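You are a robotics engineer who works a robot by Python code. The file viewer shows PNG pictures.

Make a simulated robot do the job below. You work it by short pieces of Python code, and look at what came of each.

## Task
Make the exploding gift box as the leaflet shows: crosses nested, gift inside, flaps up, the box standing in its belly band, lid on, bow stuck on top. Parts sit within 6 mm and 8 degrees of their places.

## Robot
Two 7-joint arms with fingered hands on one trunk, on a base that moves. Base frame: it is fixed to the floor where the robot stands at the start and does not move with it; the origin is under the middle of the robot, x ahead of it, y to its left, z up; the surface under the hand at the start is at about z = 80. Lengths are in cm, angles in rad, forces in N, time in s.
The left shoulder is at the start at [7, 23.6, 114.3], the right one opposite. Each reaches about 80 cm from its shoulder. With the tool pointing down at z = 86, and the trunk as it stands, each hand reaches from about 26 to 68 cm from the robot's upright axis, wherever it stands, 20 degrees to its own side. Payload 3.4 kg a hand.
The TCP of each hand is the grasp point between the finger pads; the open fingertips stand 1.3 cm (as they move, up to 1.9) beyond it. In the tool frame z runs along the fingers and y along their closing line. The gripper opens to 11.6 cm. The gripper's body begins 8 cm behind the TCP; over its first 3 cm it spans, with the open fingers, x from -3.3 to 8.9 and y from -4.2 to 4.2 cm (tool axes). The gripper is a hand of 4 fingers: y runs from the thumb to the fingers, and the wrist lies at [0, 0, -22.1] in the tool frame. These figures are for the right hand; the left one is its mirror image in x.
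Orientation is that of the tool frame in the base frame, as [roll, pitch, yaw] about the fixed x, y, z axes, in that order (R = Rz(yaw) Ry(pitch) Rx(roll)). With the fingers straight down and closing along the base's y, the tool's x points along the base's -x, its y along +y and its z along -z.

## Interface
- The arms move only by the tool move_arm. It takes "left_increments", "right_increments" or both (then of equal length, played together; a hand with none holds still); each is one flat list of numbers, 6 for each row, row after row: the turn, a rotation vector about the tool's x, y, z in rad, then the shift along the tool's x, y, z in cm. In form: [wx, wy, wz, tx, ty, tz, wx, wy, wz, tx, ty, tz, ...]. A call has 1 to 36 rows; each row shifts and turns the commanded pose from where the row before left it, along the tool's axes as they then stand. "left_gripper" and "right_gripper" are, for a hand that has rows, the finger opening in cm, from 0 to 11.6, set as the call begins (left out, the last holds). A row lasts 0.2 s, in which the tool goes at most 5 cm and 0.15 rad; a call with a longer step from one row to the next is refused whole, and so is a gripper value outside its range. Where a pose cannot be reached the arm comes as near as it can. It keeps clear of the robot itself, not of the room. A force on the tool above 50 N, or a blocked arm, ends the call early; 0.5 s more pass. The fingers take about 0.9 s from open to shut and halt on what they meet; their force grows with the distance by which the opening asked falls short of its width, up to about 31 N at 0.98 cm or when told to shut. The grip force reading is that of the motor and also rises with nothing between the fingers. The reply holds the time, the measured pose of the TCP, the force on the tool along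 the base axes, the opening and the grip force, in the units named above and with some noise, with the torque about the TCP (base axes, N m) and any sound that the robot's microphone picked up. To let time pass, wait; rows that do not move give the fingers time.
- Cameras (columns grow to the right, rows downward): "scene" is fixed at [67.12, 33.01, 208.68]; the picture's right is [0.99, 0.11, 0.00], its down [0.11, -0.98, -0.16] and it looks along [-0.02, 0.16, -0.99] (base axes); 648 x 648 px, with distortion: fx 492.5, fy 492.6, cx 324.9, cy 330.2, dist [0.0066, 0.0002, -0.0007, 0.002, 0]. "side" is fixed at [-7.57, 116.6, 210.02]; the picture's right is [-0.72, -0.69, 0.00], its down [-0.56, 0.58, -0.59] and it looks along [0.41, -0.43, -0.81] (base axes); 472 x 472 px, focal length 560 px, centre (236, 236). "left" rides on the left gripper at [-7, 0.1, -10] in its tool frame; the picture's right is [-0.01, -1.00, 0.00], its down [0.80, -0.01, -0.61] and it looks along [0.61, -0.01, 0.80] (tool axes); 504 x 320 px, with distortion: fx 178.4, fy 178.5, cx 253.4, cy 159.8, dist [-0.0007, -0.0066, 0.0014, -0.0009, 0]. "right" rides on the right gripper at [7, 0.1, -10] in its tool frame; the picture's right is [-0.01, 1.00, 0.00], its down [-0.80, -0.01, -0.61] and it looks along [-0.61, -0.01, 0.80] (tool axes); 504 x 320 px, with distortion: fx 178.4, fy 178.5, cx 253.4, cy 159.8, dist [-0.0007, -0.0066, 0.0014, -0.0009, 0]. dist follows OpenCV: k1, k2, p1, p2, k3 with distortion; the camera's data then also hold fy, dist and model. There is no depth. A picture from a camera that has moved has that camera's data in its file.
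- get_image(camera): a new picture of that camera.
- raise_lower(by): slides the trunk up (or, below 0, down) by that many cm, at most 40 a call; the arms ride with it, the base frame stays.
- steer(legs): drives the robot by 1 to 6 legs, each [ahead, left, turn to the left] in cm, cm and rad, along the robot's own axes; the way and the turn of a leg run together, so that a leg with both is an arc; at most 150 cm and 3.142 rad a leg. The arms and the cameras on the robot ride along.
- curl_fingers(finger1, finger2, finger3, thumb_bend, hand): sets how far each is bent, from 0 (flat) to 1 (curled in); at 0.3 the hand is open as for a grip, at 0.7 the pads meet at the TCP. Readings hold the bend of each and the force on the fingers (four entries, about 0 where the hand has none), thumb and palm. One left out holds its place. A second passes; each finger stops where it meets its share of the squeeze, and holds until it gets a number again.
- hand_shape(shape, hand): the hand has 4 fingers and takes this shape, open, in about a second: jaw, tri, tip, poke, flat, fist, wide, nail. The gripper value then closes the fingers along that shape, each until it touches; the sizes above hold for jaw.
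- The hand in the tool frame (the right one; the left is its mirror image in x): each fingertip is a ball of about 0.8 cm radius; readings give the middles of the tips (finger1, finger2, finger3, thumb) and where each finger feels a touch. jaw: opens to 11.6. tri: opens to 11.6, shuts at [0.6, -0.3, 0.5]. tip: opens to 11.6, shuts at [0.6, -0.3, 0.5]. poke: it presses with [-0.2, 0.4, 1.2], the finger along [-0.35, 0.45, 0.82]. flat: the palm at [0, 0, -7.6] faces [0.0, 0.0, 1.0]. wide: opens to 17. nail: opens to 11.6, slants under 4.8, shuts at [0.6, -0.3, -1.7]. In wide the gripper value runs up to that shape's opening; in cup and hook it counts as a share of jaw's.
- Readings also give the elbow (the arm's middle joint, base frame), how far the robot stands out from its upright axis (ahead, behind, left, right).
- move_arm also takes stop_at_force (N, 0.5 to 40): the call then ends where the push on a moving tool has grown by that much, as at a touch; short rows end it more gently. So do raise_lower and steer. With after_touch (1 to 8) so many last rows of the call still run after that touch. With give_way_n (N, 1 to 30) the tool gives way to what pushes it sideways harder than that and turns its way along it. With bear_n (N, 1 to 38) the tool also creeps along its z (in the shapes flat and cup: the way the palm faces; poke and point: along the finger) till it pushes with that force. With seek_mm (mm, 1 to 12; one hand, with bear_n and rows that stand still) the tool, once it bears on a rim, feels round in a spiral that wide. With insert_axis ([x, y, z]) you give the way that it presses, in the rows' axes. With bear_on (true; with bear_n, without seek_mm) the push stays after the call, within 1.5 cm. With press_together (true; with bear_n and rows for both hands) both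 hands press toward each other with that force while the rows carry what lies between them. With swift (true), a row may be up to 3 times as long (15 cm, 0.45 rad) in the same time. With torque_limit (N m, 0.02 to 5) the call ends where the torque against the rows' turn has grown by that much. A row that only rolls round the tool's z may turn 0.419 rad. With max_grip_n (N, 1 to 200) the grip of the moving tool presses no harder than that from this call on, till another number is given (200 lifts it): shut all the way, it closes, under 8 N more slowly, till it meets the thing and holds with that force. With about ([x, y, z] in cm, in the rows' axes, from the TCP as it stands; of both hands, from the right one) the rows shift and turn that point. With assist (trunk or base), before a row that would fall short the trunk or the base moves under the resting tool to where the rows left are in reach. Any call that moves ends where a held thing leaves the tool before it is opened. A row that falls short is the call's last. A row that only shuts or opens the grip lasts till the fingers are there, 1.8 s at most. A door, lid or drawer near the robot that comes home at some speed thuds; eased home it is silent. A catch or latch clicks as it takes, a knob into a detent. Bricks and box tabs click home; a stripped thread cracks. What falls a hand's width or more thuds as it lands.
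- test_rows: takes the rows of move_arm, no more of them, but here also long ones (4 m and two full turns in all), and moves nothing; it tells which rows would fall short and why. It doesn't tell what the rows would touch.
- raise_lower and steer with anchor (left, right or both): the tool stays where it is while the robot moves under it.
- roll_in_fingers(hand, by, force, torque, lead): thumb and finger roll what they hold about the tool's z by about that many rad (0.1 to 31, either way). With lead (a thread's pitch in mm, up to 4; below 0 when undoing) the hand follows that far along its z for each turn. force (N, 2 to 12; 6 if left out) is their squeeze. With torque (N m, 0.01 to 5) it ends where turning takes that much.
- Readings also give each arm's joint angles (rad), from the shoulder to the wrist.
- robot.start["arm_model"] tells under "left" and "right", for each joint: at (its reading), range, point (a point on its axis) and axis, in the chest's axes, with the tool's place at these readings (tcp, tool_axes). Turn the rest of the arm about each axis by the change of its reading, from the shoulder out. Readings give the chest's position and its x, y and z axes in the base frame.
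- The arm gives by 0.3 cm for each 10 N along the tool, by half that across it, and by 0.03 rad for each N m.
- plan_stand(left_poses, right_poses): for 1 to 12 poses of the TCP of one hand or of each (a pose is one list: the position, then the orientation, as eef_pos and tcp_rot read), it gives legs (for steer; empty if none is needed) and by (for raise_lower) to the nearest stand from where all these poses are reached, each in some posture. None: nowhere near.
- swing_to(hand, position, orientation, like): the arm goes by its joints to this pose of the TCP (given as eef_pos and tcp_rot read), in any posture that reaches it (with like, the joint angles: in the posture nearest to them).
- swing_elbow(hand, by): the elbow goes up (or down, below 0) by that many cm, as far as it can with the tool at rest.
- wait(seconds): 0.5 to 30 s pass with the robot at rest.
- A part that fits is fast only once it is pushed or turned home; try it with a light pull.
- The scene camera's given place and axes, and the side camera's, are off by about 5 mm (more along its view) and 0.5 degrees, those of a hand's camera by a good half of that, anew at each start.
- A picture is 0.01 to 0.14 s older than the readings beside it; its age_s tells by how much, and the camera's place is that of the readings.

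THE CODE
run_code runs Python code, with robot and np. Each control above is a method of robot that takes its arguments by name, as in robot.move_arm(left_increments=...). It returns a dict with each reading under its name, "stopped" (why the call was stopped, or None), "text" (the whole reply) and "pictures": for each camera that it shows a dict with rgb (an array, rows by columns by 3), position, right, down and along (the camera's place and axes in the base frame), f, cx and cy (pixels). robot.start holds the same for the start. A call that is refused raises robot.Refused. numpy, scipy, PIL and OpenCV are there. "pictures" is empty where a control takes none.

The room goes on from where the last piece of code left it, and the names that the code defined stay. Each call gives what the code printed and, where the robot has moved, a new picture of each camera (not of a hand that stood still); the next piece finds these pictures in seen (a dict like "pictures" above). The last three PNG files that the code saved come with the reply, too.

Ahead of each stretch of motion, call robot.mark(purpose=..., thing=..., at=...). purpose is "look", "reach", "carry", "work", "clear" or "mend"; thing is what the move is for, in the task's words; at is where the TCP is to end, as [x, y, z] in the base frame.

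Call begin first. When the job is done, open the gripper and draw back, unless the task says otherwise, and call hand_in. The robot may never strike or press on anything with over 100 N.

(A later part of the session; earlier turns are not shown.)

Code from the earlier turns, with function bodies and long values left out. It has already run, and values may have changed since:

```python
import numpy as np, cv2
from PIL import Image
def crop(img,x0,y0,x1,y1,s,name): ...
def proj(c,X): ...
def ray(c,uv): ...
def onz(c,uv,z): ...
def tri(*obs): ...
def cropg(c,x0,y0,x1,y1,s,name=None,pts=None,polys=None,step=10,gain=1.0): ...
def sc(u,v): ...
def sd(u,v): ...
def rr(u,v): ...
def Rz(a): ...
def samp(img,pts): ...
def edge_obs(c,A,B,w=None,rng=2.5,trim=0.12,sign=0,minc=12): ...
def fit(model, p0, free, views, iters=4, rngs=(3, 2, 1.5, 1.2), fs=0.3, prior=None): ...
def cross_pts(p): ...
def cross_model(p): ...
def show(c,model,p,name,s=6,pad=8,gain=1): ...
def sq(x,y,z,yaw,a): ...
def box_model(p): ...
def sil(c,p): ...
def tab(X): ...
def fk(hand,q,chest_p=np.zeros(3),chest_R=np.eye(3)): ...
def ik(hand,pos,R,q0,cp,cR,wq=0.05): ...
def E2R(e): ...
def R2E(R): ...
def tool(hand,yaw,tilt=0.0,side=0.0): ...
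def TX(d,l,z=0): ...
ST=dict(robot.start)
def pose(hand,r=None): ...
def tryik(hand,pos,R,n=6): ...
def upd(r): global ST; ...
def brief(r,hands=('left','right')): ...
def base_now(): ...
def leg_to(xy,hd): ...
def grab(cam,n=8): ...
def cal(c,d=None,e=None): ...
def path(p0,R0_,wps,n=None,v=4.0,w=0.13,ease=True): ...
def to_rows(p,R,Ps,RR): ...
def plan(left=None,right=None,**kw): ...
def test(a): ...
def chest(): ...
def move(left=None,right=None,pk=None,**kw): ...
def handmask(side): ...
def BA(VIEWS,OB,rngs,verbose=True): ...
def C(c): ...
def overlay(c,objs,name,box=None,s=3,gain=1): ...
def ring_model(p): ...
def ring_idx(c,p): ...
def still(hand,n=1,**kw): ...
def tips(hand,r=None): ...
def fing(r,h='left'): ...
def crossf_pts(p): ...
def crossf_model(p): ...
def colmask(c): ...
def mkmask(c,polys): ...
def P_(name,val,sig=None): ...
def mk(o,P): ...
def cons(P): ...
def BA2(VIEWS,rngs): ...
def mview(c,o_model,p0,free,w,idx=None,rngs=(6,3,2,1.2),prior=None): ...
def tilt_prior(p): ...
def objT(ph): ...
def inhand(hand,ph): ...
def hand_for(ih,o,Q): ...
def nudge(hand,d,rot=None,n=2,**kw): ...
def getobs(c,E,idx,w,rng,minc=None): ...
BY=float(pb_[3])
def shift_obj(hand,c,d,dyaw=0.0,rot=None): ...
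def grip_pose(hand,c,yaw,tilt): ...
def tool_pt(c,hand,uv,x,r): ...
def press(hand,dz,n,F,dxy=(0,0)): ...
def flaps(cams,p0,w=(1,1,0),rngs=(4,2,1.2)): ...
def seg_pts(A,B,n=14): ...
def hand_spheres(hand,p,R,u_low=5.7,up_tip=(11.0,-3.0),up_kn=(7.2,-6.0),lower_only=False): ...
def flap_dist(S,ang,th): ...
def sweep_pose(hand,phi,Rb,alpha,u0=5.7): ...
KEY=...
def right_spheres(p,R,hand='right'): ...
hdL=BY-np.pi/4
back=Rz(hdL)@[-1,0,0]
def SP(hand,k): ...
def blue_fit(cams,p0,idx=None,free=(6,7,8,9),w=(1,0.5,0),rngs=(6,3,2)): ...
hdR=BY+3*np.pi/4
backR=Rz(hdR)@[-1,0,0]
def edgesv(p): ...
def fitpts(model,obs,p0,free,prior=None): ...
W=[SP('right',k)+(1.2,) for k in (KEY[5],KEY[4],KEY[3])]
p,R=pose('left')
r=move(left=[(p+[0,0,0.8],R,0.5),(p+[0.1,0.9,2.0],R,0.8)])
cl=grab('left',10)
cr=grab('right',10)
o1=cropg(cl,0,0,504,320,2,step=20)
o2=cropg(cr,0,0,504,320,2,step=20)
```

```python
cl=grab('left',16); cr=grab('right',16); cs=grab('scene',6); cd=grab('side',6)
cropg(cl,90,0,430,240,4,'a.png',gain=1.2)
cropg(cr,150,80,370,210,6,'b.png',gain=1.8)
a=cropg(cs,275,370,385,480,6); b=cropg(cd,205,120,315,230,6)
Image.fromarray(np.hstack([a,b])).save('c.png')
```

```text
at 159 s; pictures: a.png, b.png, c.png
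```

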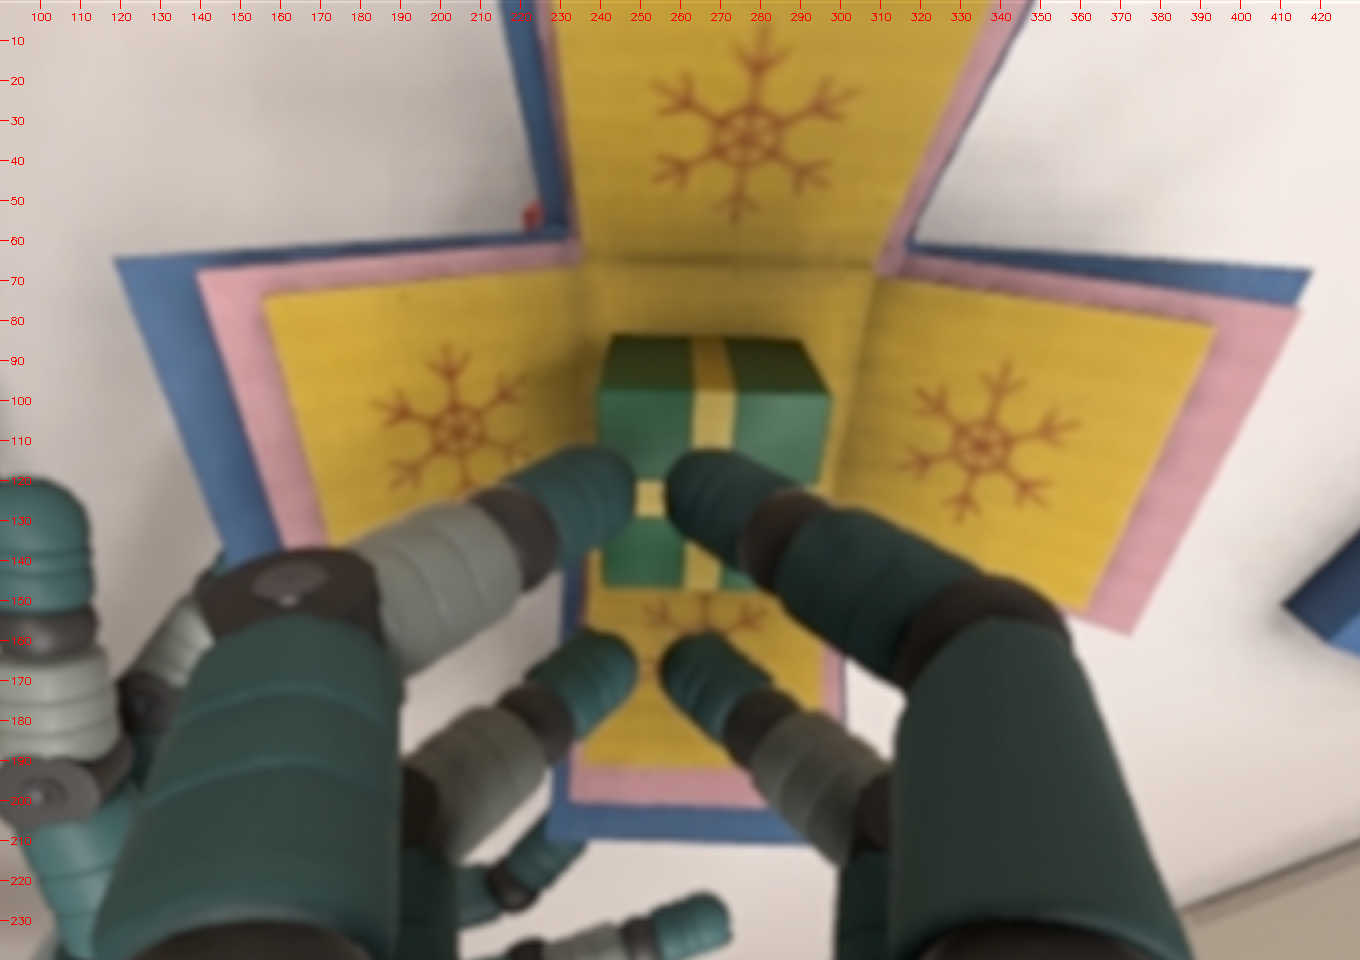

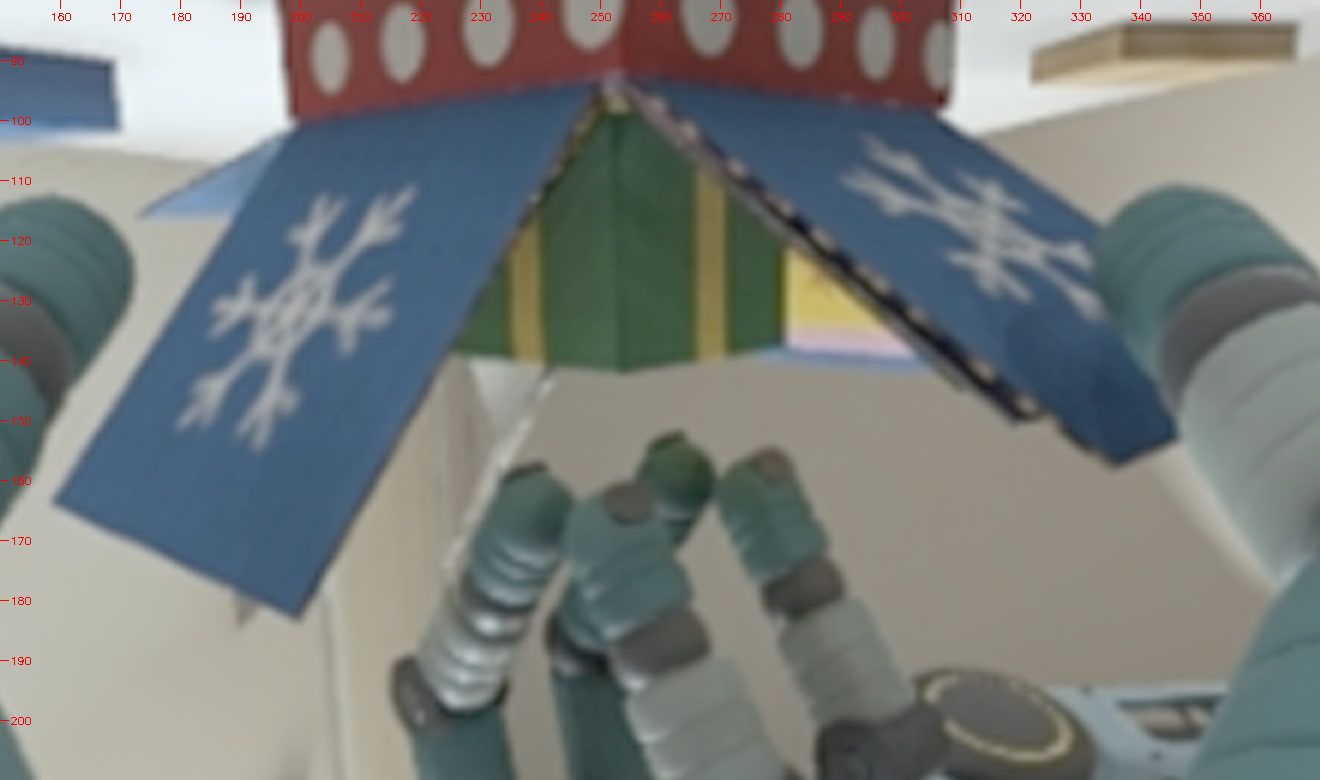

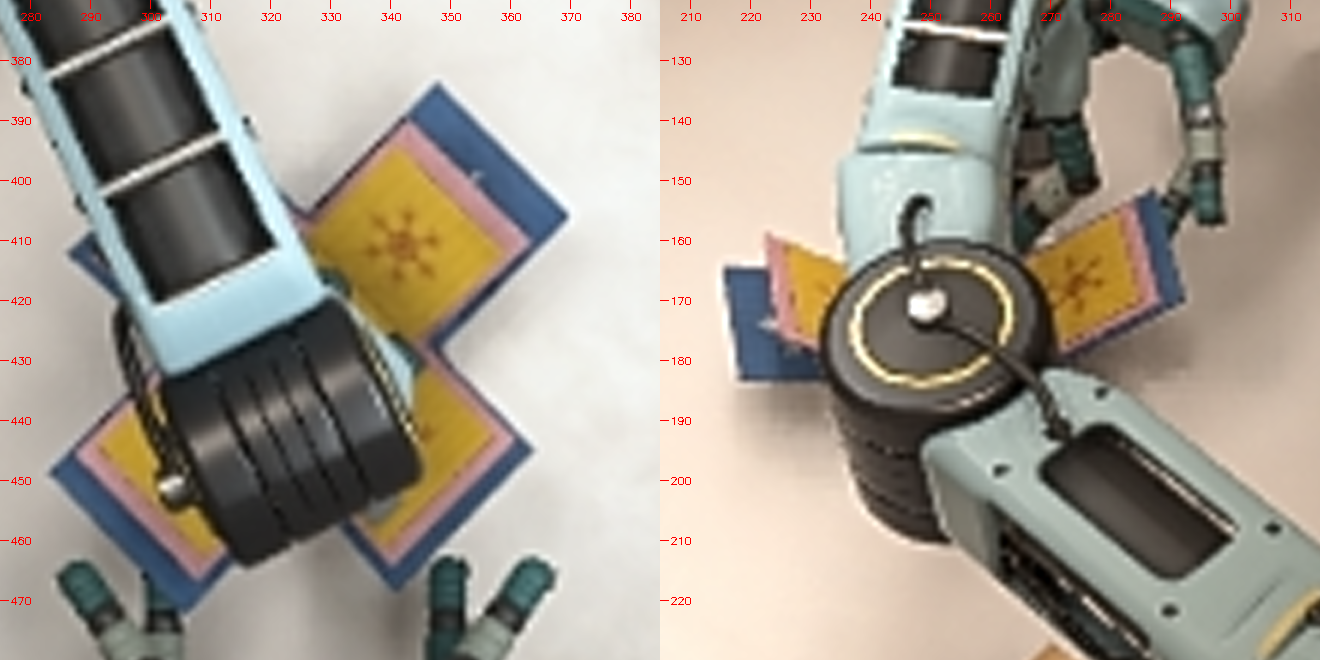

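```python
cl=grab('left',16); cr=grab('right',16); cs=grab('scene',6); cd=grab('side',6)
Ls,Ld,Ll,Lr=C(cs),C(cd),C(cl),C(cr)
obsB=[(Ll,(3,1),(118.3,64.6)),(Ll,(1,2),(418,67.5)),(Ll,(0,1),(226.8,209.5)),(Lr,(0,1),(199.5,183)),(Lr,(0,2),(158.7,163.7)),(Lr,(3,2),(336,157.7)),(Lr,(1,1),(173,116.3)),
 (Ls,(1,2),(347.8,383.7)),(Ls,(1,1),(370,406)),(Ls,(0,2),(363.8,445.2)),(Ls,(0,1),(341,468.7)),(Ls,(3,1),(283.3,448.6)),(Ls,(3,2),(305.7,472)),(Ls,(2,2),(286.2,412.3)),(Ld,(1,1),(215.4,164.3)),(Ld,(1,2),(218.1,183.5))]
pB,r=fitpts(crossf_pts,obsB,[67.3,28.5,83.2,BY,3.85,11.76,0.8,0.2,0.8,0.6,0,0],[0,1,2,3,6,7,8,9,10,11])
print(np.round(pB,3),np.degrees(pB[6:10]),r)
# band from right cam
def bandpts(p):
    t=sq(p[0],p[1],p[2],p[3],4.2); b=sq(p[0],p[1],p[2]-3.39,p[3],4.2); return np.array(list(t)+list(b))
print(np.round(bandpts([67.4,29,83.48,BY]),2)); print(np.round(proj(Lr,bandpts([67.4,29,83.48,BY])),1))
overlay(cl,[(crossf_model,pB)],'a.png',(90,0,430,240),4)
overlay(cr,[(crossf_model,pB),(box_model,[67.4,29,83.48,BY,4.2,3.39])],'b.png',(150,30,370,200),6,gain=1.6)
```

```text
[67.553 29.251 83.499 -0.675  3.85  11.76   0.871  0.176  0.803  0.574  0.016  0.   ] [49.927 10.071 46.008 32.875] [ 0.   0.1 -0.2  0.5  0.4 -0.4 -0.  -0.2 -0.2  0.5  0.1  0.1  0.9  0.   0.  -0.2 -0.1 -0.2  0.1 -0.2 -0.2 -0.1 -0.3 -0.1 -0.2  0.1  0.2 -0.2 -0.2  0.4 -0.
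 -0.1]
[[68.13 23.11 83.48]
 [73.29 29.73 83.48]
 [66.67 34.89 83.48]
 [61.51 28.27 83.48]
 [68.13 23.11 80.09]
 [73.29 29.73 80.09]
 [66.67 34.89 80.09]
 [61.51 28.27 80.09]]
[[254.3  92.8]
 [198.5 101. ]
 [254.1 103.9]
 [309.9  99.1]
 [253.5  41.6]
 [195.6  66.3]
 [253.7  77.6]
 [311.7  64.3]]
at 159 s; pictures: a.png, b.png
```

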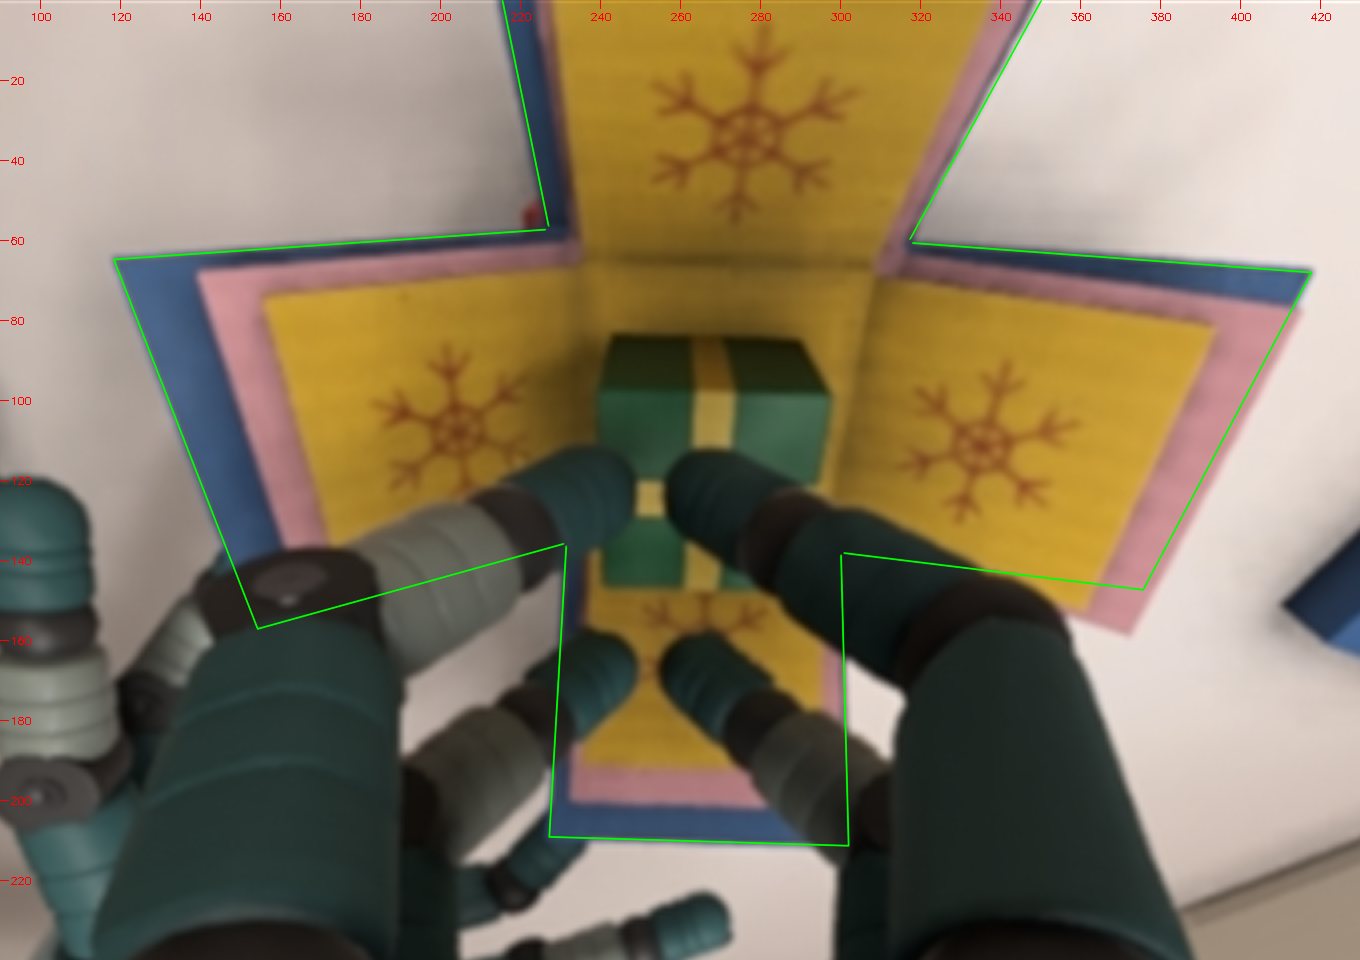

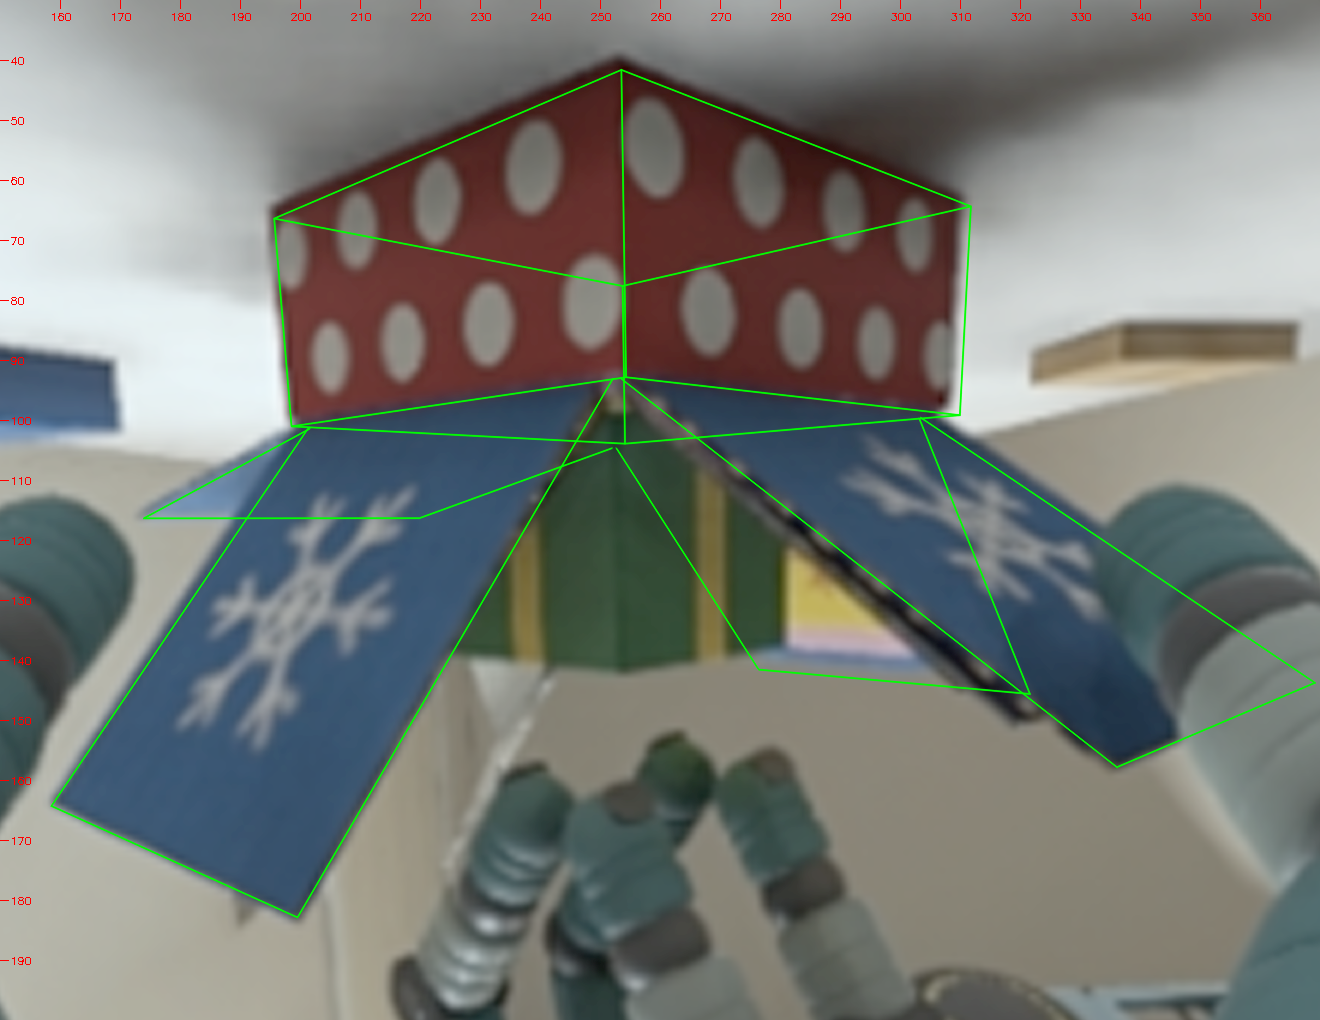

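```python
pBand,q=mview([cr],box_model,[67.3,29.05,83.48,BY,4.19,3.39],[0,1,2,3],(1,-1,0),idx=[0,3,4,7,8,9,11],rngs=(4,2,1.2))
print(np.round(pBand,3),q)
overlay(cr,[(box_model,pBand)],'b.png',(180,30,325,115),8,gain=1.6)
print(hdL,hdR,back,backR)
```

```text
[67.601 28.794 83.463 -0.685  4.19   3.39 ] (156, 0.151)
-1.4479844190671822 1.693608234522611 [-0.123  0.992  0.   ] [ 0.123 -0.992  0.   ]
at 159 s; pictures: b.png
```

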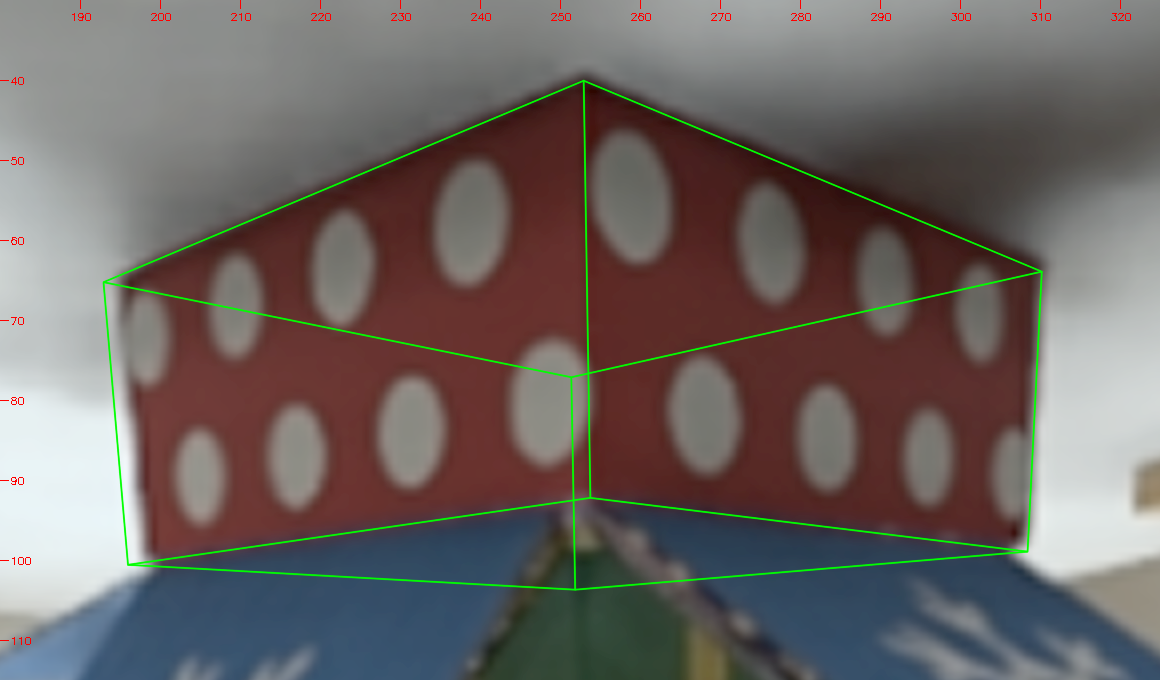

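```python
obsN=[(Lr,0,(253.2,92.8)),(Lr,1,(198.1,100.5)),(Lr,3,(308.7,97.9)),(Lr,4,(253,39.2)),(Lr,5,(194.9,64.3)),(Lr,7,(310.6,62.4))]
pN,r=fitpts(bandpts,obsN,[67.4,29,83.48,BY],[0,1,2,3]); print(np.round(pN,3),r)
n0=Rz(-0.672)@[1,0,0]; n1=Rz(-0.672)@[0,1,0]
print('cross-band',(pB[:2]-pN[:2])@n0[:2],(pB[:2]-pN[:2])@n1[:2])
# gift, yellow, pink in the left view
g=onz(Ll,[(239.3,98),(297.5,98.7),(240.5,147)],87.65); print(np.round(g,2),np.linalg.norm(g[0]-g[1]),np.linalg.norm(g[0]-g[2]))
gc=(g[1]+g[2])/2; print('gift',gc,(gc[:2]-pB[:2])@n0[:2],(gc[:2]-pB[:2])@n1[:2],np.arctan2(*(g[1]-g[0])[1::-1])-np.pi/2)
y=onz(Ll,[(235,65),(308.5,67.5)],83.73); print(np.round(y,2),[(np.round((q[:2]-pB[:2])@n0[:2],2),np.round((q[:2]-pB[:2])@n1[:2],2)) for q in y])
print(ST['right_fingertips'],ST['right_bend'])
```

```text
[67.48  28.995 83.374 -0.667] [ 0.3 -1.5 -0.5 -0.6  0.5  0.2 -0.3  0.6 -0.3  0.8  0.4  0.8]
cross-band -0.10227256613856126 0.2455754407584777
[[64.53 28.36 87.65]
 [67.15 31.76 87.65]
 [67.91 25.69 87.65]] 4.290898916782323 4.308326079108792
gift [67.529 28.723 87.65 ] 0.30919714111369545 -0.4283825762442969 -0.6567452198857169
[[62.98 28.85 83.73]
 [66.95 33.81 83.73]] [(np.float64(-3.33), np.float64(-3.17)), (np.float64(-3.31), np.float64(3.19))]
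[[1.88, 5.63, 0.44], [-1.88, 8.85, -0.77], [-1.87, -8.84, -0.75], [1.83, -5.7, 0.41]] [0.36, 0.05, 0.05, 0.36]
at 159 s; pictures: none, as the robot has not moved
```

```python
Rg=tool('left',-0.657); g0=np.array([67.53,28.72,86.8])
robot.mark(purpose='mend',thing='gift',at=[float(x) for x in g0])
r=move(left=[(g0+[0,-0.1,3.6],Rg,0.5),(g0+[0,0,1.2],Rg,1.3),(g0,Rg,0.8)],left_gripper=5.6); fing(r,'left')
cl=grab('left',6)
overlay(cl,[(box_model,[67.53,28.72,87.65,-0.657,2.153,3.92])],'a.png',(90,0,430,240),3)
```

```text
t 160.7 stopped None
left [67.62, 28.72, 86.84] [-3.14, -0.002, -0.661] F [0.2, -0.5, -0.2] w 5.51 gf 0.0 q [1.393, -0.079, -1.48, 1.038, -1.782, 1.566, 1.895]
   [0.0, 0.0, 0.0, 0.0, 0.0, 0.0] [[-1.95, 3.64, 0.47], [1.96, 3.58, 0.44], [1.92, -3.6, 0.46], [-1.69, -3.67, 0.52]] None [0.51, 0.51, 0.51, 0.51]
at 161 s; pictures: scene, left, side, a.png
```

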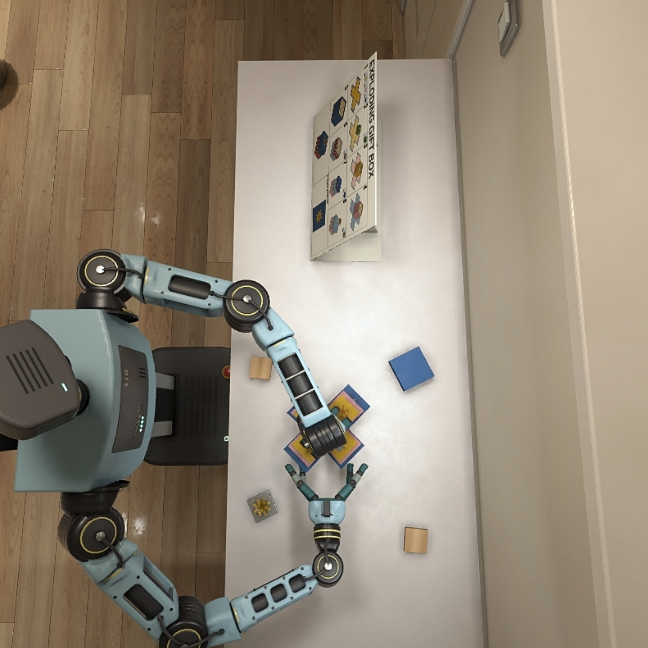

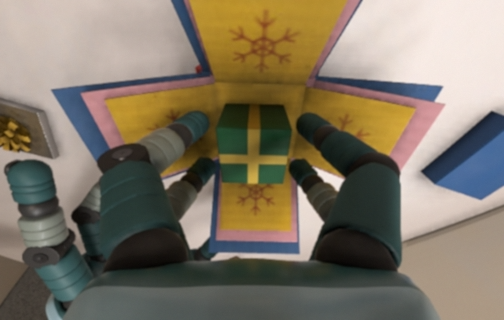

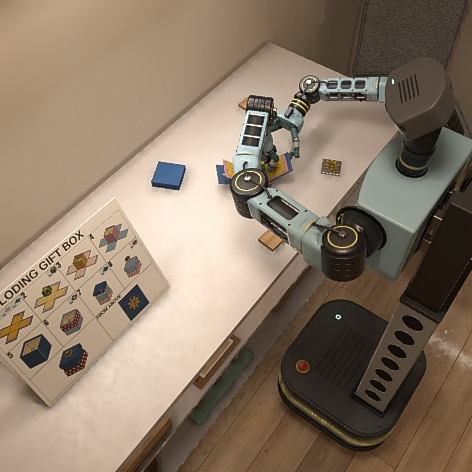

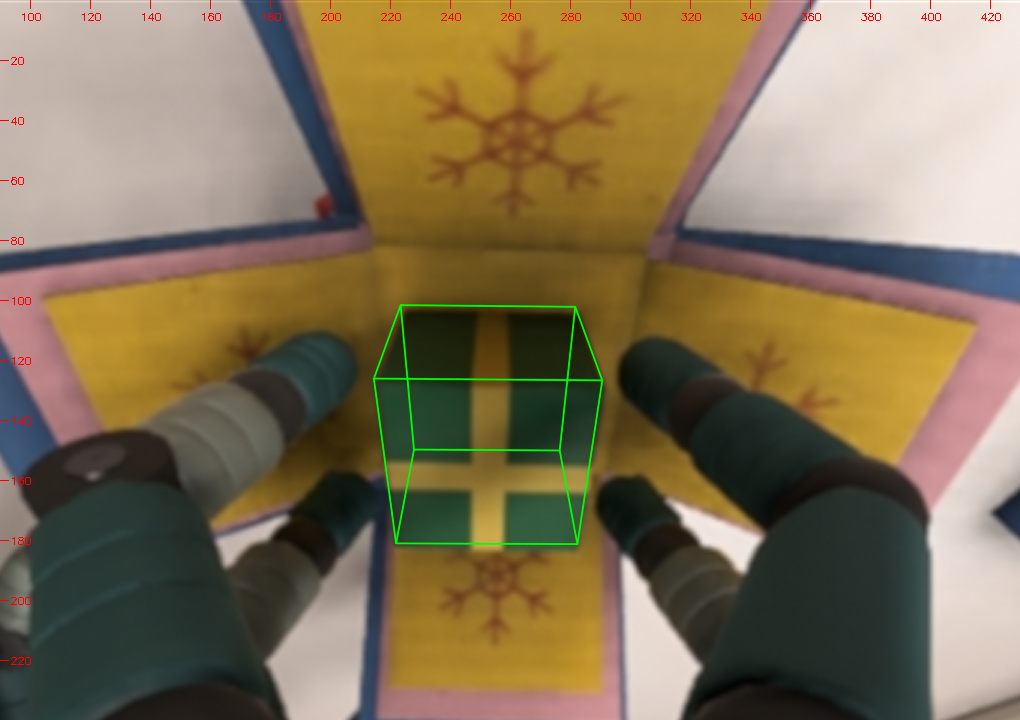

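```python
r=still('left',3,left_gripper=4.05,max_grip_n=4); fing(r,'left')
if r['left_grip_width']>4.35: r=still('left',2); fing(r,'left')
p,R=pose('left'); tgt=p+[-0.08,0.6,0.0]
robot.mark(purpose='mend',thing='gift',at=[float(x) for x in tgt])
r=move(left=[(p+[0,0.05,0.4],R,0.4),(tgt+[0,0,0.35],R,0.4)],pk=dict(n=3)); fing(r,'left')
cl=grab('left',10); cropg(cl,170,50,340,200,7,'a.png',gain=1.3)
```

```text
t 162.5 stopped None
left [67.6, 28.72, 86.83] [-3.14, -0.002, -0.661] F [-0.1, -0.2, -0.5] w 4.28 gf 4.5 q [1.393, -0.079, -1.48, 1.038, -1.782, 1.566, 1.895]
   [2.4, 2.5, 2.4, 0.0, 2.4, 0.0] [[-1.88, 2.91, 0.4], [1.88, 2.89, 0.36], [1.91, -2.84, 0.46], [-1.78, -2.8, 0.37]] [[-1.84, 2.23, 0.5], [1.94, 2.22, 0.41], [1.91, -2.18, 0.31], [-1.86, -2.21, 0.43]] [0.56, 0.56, 0.56, 0.55]
t 163.5 stopped None
left [67.4, 29.31, 87.07] [-3.14, -0.004, -0.661] F [-0.9, 0.1, -1.6] w 4.2 gf 3.8 q [1.396, -0.051, -1.477, 1.077, -1.778, 1.573, 1.904]
   [2.8, 2.8, 2.8, 0.1, 2.5, 0.0] [[-1.83, 2.75, 0.37], [1.88, 2.89, 0.36], [1.91, -2.84, 0.46], [-1.78, -2.8, 0.37]] [[-1.91, 2.11, 0.42], [1.91, 2.15, 0.38], [1.87, -2.33, 0.44], [-1.89, -2.18, 0.42]] [0.56, 0.56, 0.56, 0.55]
at 164 s; pictures: scene, left, side, a.png
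```

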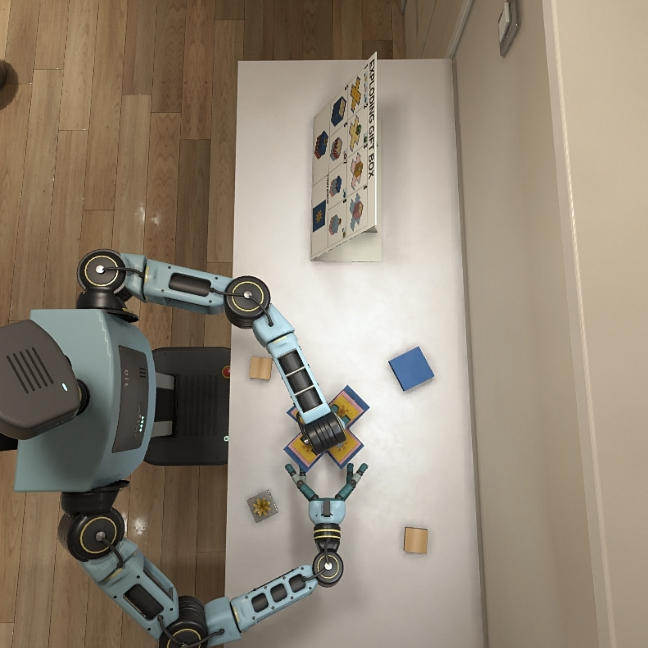

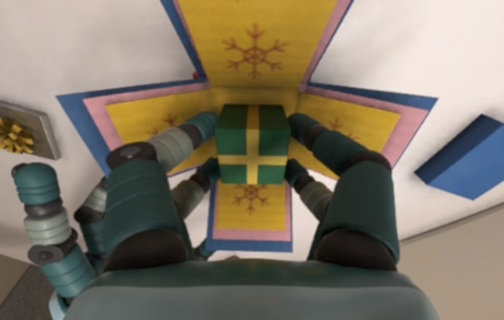

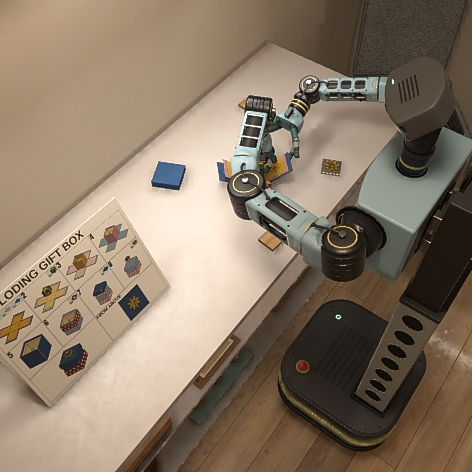

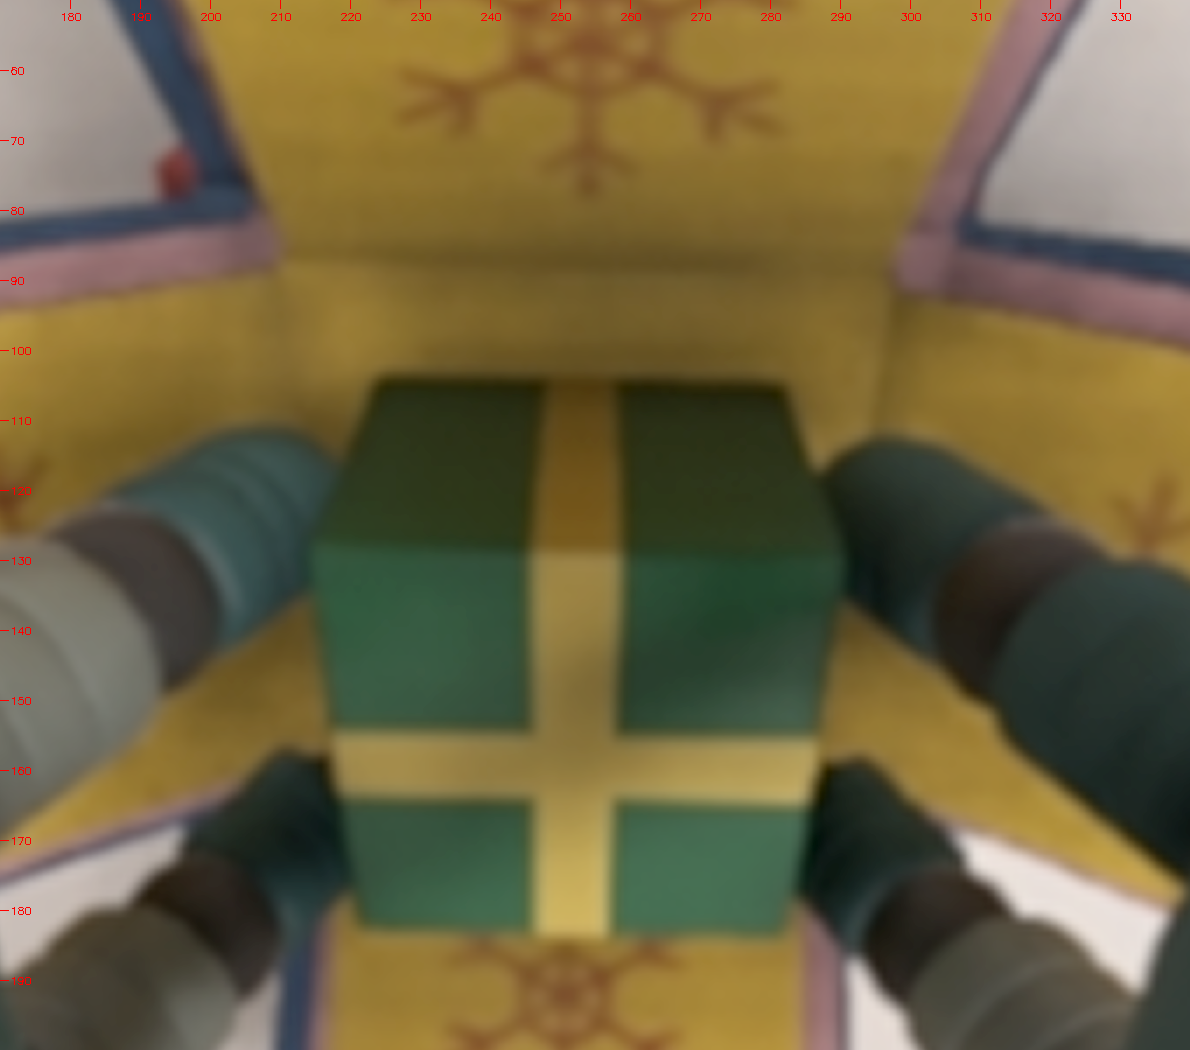

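```python
cl=grab('left',12); cr=grab('right',12); cs=grab('scene',6); cd=grab('side',6)
Ls,Ld,Ll,Lr=C(cs),C(cd),C(cl),C(cr)
overlay(cl,[(crossf_model,pB)],'a.png',(40,0,460,270),3)
overlay(cr,[(crossf_model,pB),(box_model,[*pN,4.2,3.39])],'b.png',(150,30,370,200),6,gain=1.6)
a=overlay(cs,[(crossf_model,pB)],None,(275,370,385,480),6); b=overlay(cd,[(crossf_model,pB)],None,(205,120,315,230),6)
Image.fromarray(np.hstack([a,b])).save('c.png')
```

```text
at 164 s; pictures: a.png, b.png, c.png
```

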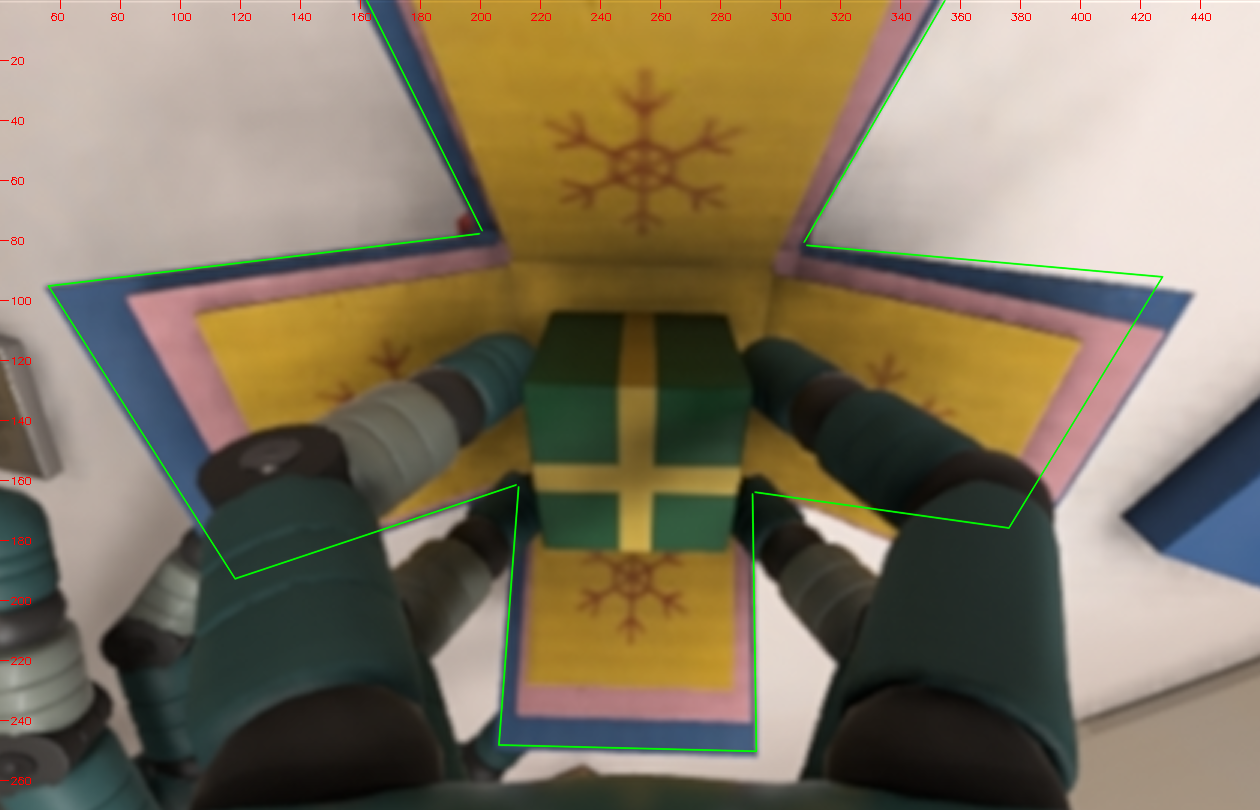

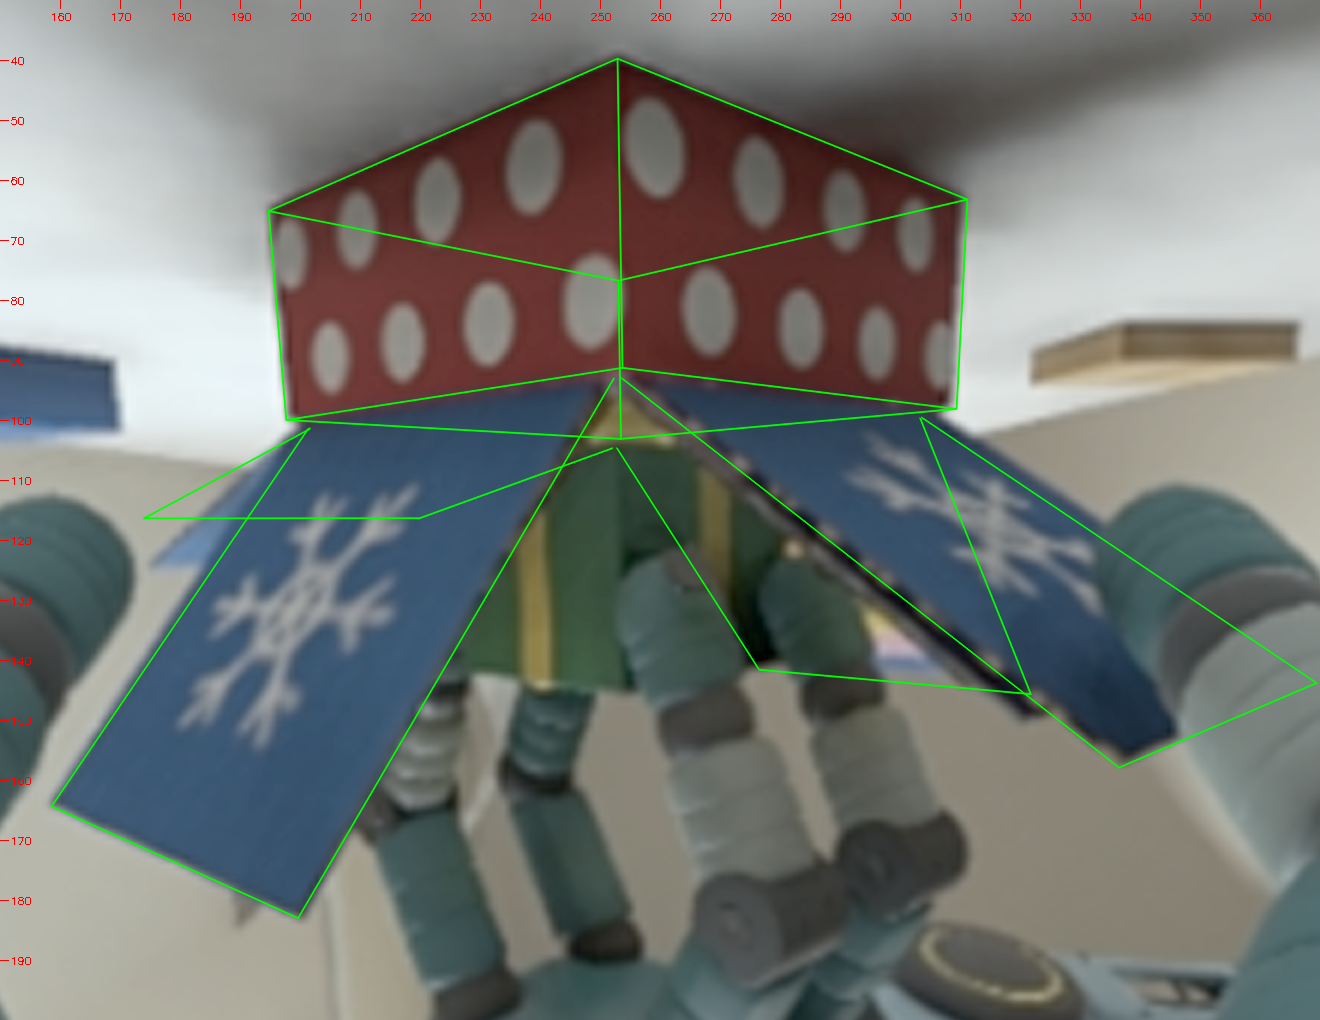

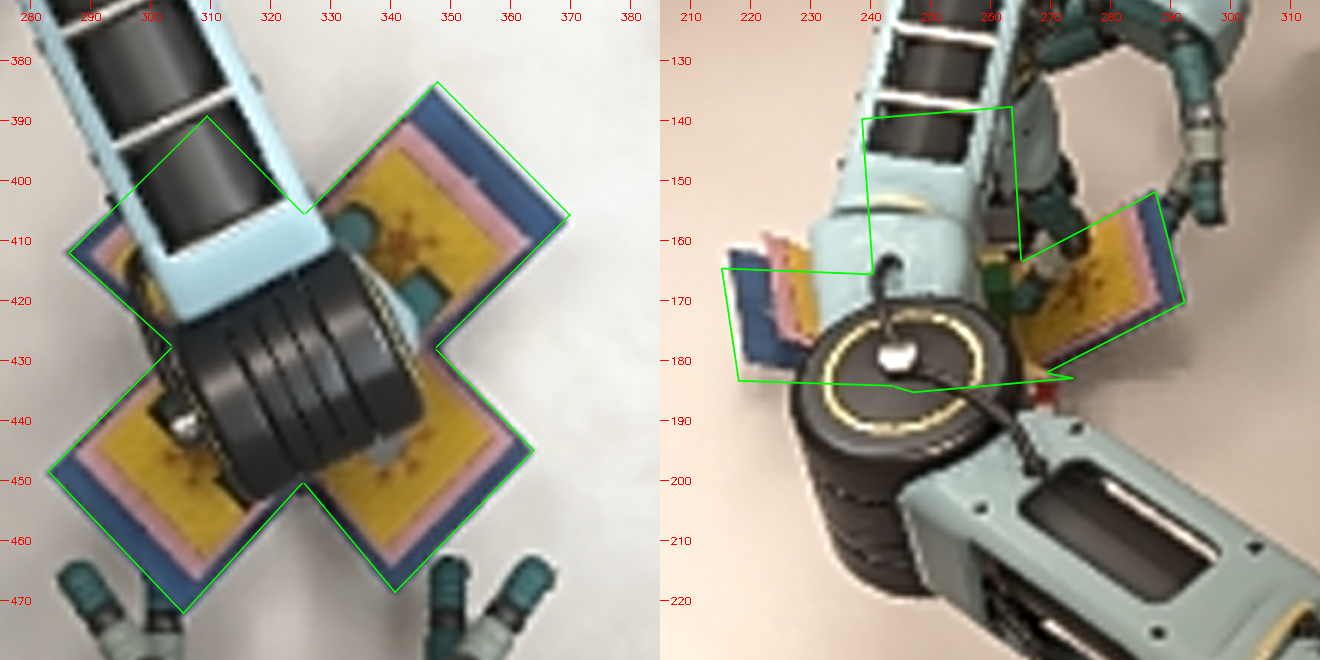

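```python
BY=-0.668; hdL=BY-np.pi/4; hdR=BY+3*np.pi/4
n0=Rz(BY)@[1,0,0]; n1=Rz(BY)@[0,1,0]; ez=np.array([0,0,1.])
U0=5.1
def thumb_pose(pt,alpha,u0=U0):
    R=tool('left',hdL,alpha); return np.array(pt)-R@[-1.83,-u0,0.45],R
cB=np.r_[pB[:2],0]
pre=thumb_pose(cB+13.8*n1+ez*88.2,np.radians(68))
print(pre[0])
p,R=pose('left')
p1=p+[0.08,0.03,-0.26]
W=[(p1+[0,0,2.5],R,1.5),(p1+[0,0.5,7.0],R,3),(np.array([68.5,37,96.]),tool('left',(BY+hdL)/2,0.55)),(pre[0]+[0,0.8,3.0],tool('left',hdL,1.1)),pre+(2,)]
a=plan(left=W); test(a)
cp,cR=chest(); q,e=ik('left',*pre,np.array(ST['left_joint angles']),cp,cR); print(np.round(q,2),e,np.round(fk('left',q,cp,cR)[2],1))
```

```text
[71.068 39.221 90.065]
16 rows: every row is in reach
left fingertips at the last pose, as now bent (base frame): [[68.2, 39.3, 88.2], [68.4, 37.8, 91.7], [74.0, 38.5, 91.7], [73.8, 39.9, 88.3]]
[ 0.74  0.42 -0.64  1.24 -1.31  1.26  0.27] 0.0002727480476210665 [[ 22.   47.3 114.2]
 [ 21.2  54.  114.2]
 [ 25.8  58.  108.7]
 [ 38.9  66.   96.9]
 [ 48.9  65.1  95.9]
 [ 68.7  59.6  98.4]
 [ 69.3  54.5  96.3]]
at 164 s; pictures: scene, side
```

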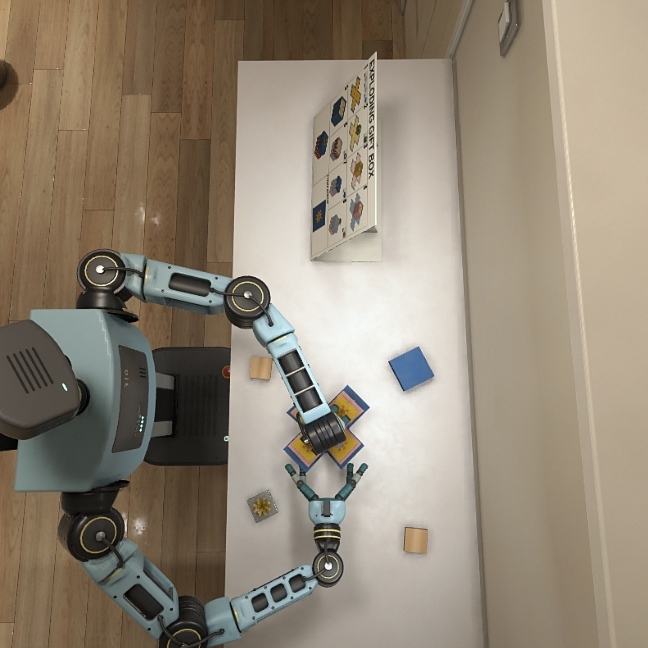

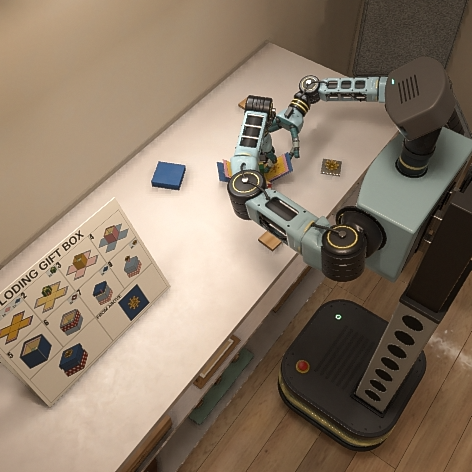

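```python
r=nudge('left',[0.08,0.03,-0.26],n=2)
robot.mark(purpose='clear',thing='gift',at=[float(x) for x in p1+[0,0,5]])
p,R=pose('left')
r=move(left=[(p+[0,0,0.02],R,0.01),(p+[0,0,2.0],R,1.2),(p+[0,0.2,5.0],R,2.5)],left_gripper=5.6,max_grip_n=200); fing(r,'left')
cl=grab('left',6); cropg(cl,120,30,400,220,4,'a.png',gain=1.3)
```

```text
t 164.3 stopped None
left [67.64, 29.49, 86.83] [-3.14, -0.002, -0.661] F [-0.2, -0.4, -0.5] w 4.2 gf 3.8 q [1.393, -0.051, -1.48, 1.068, -1.78, 1.567, 1.897]
t 166.6 stopped None
left [67.44, 29.71, 91.72] [-3.14, -0.004, -0.661] F [-0.6, 0.7, -0.1] w 5.52 gf 0.0 q [1.471, -0.033, -1.428, 1.107, -1.731, 1.651, 1.913]
   [0.0, 0.0, 0.0, 0.1, 0.0, 0.1] [[-1.82, 3.64, 0.42], [1.81, 3.55, 0.49], [1.95, -3.48, 0.47], [-1.78, -3.58, 0.35]] None [0.51, 0.51, 0.51, 0.51]
at 167 s; pictures: scene, left, side, a.png
```

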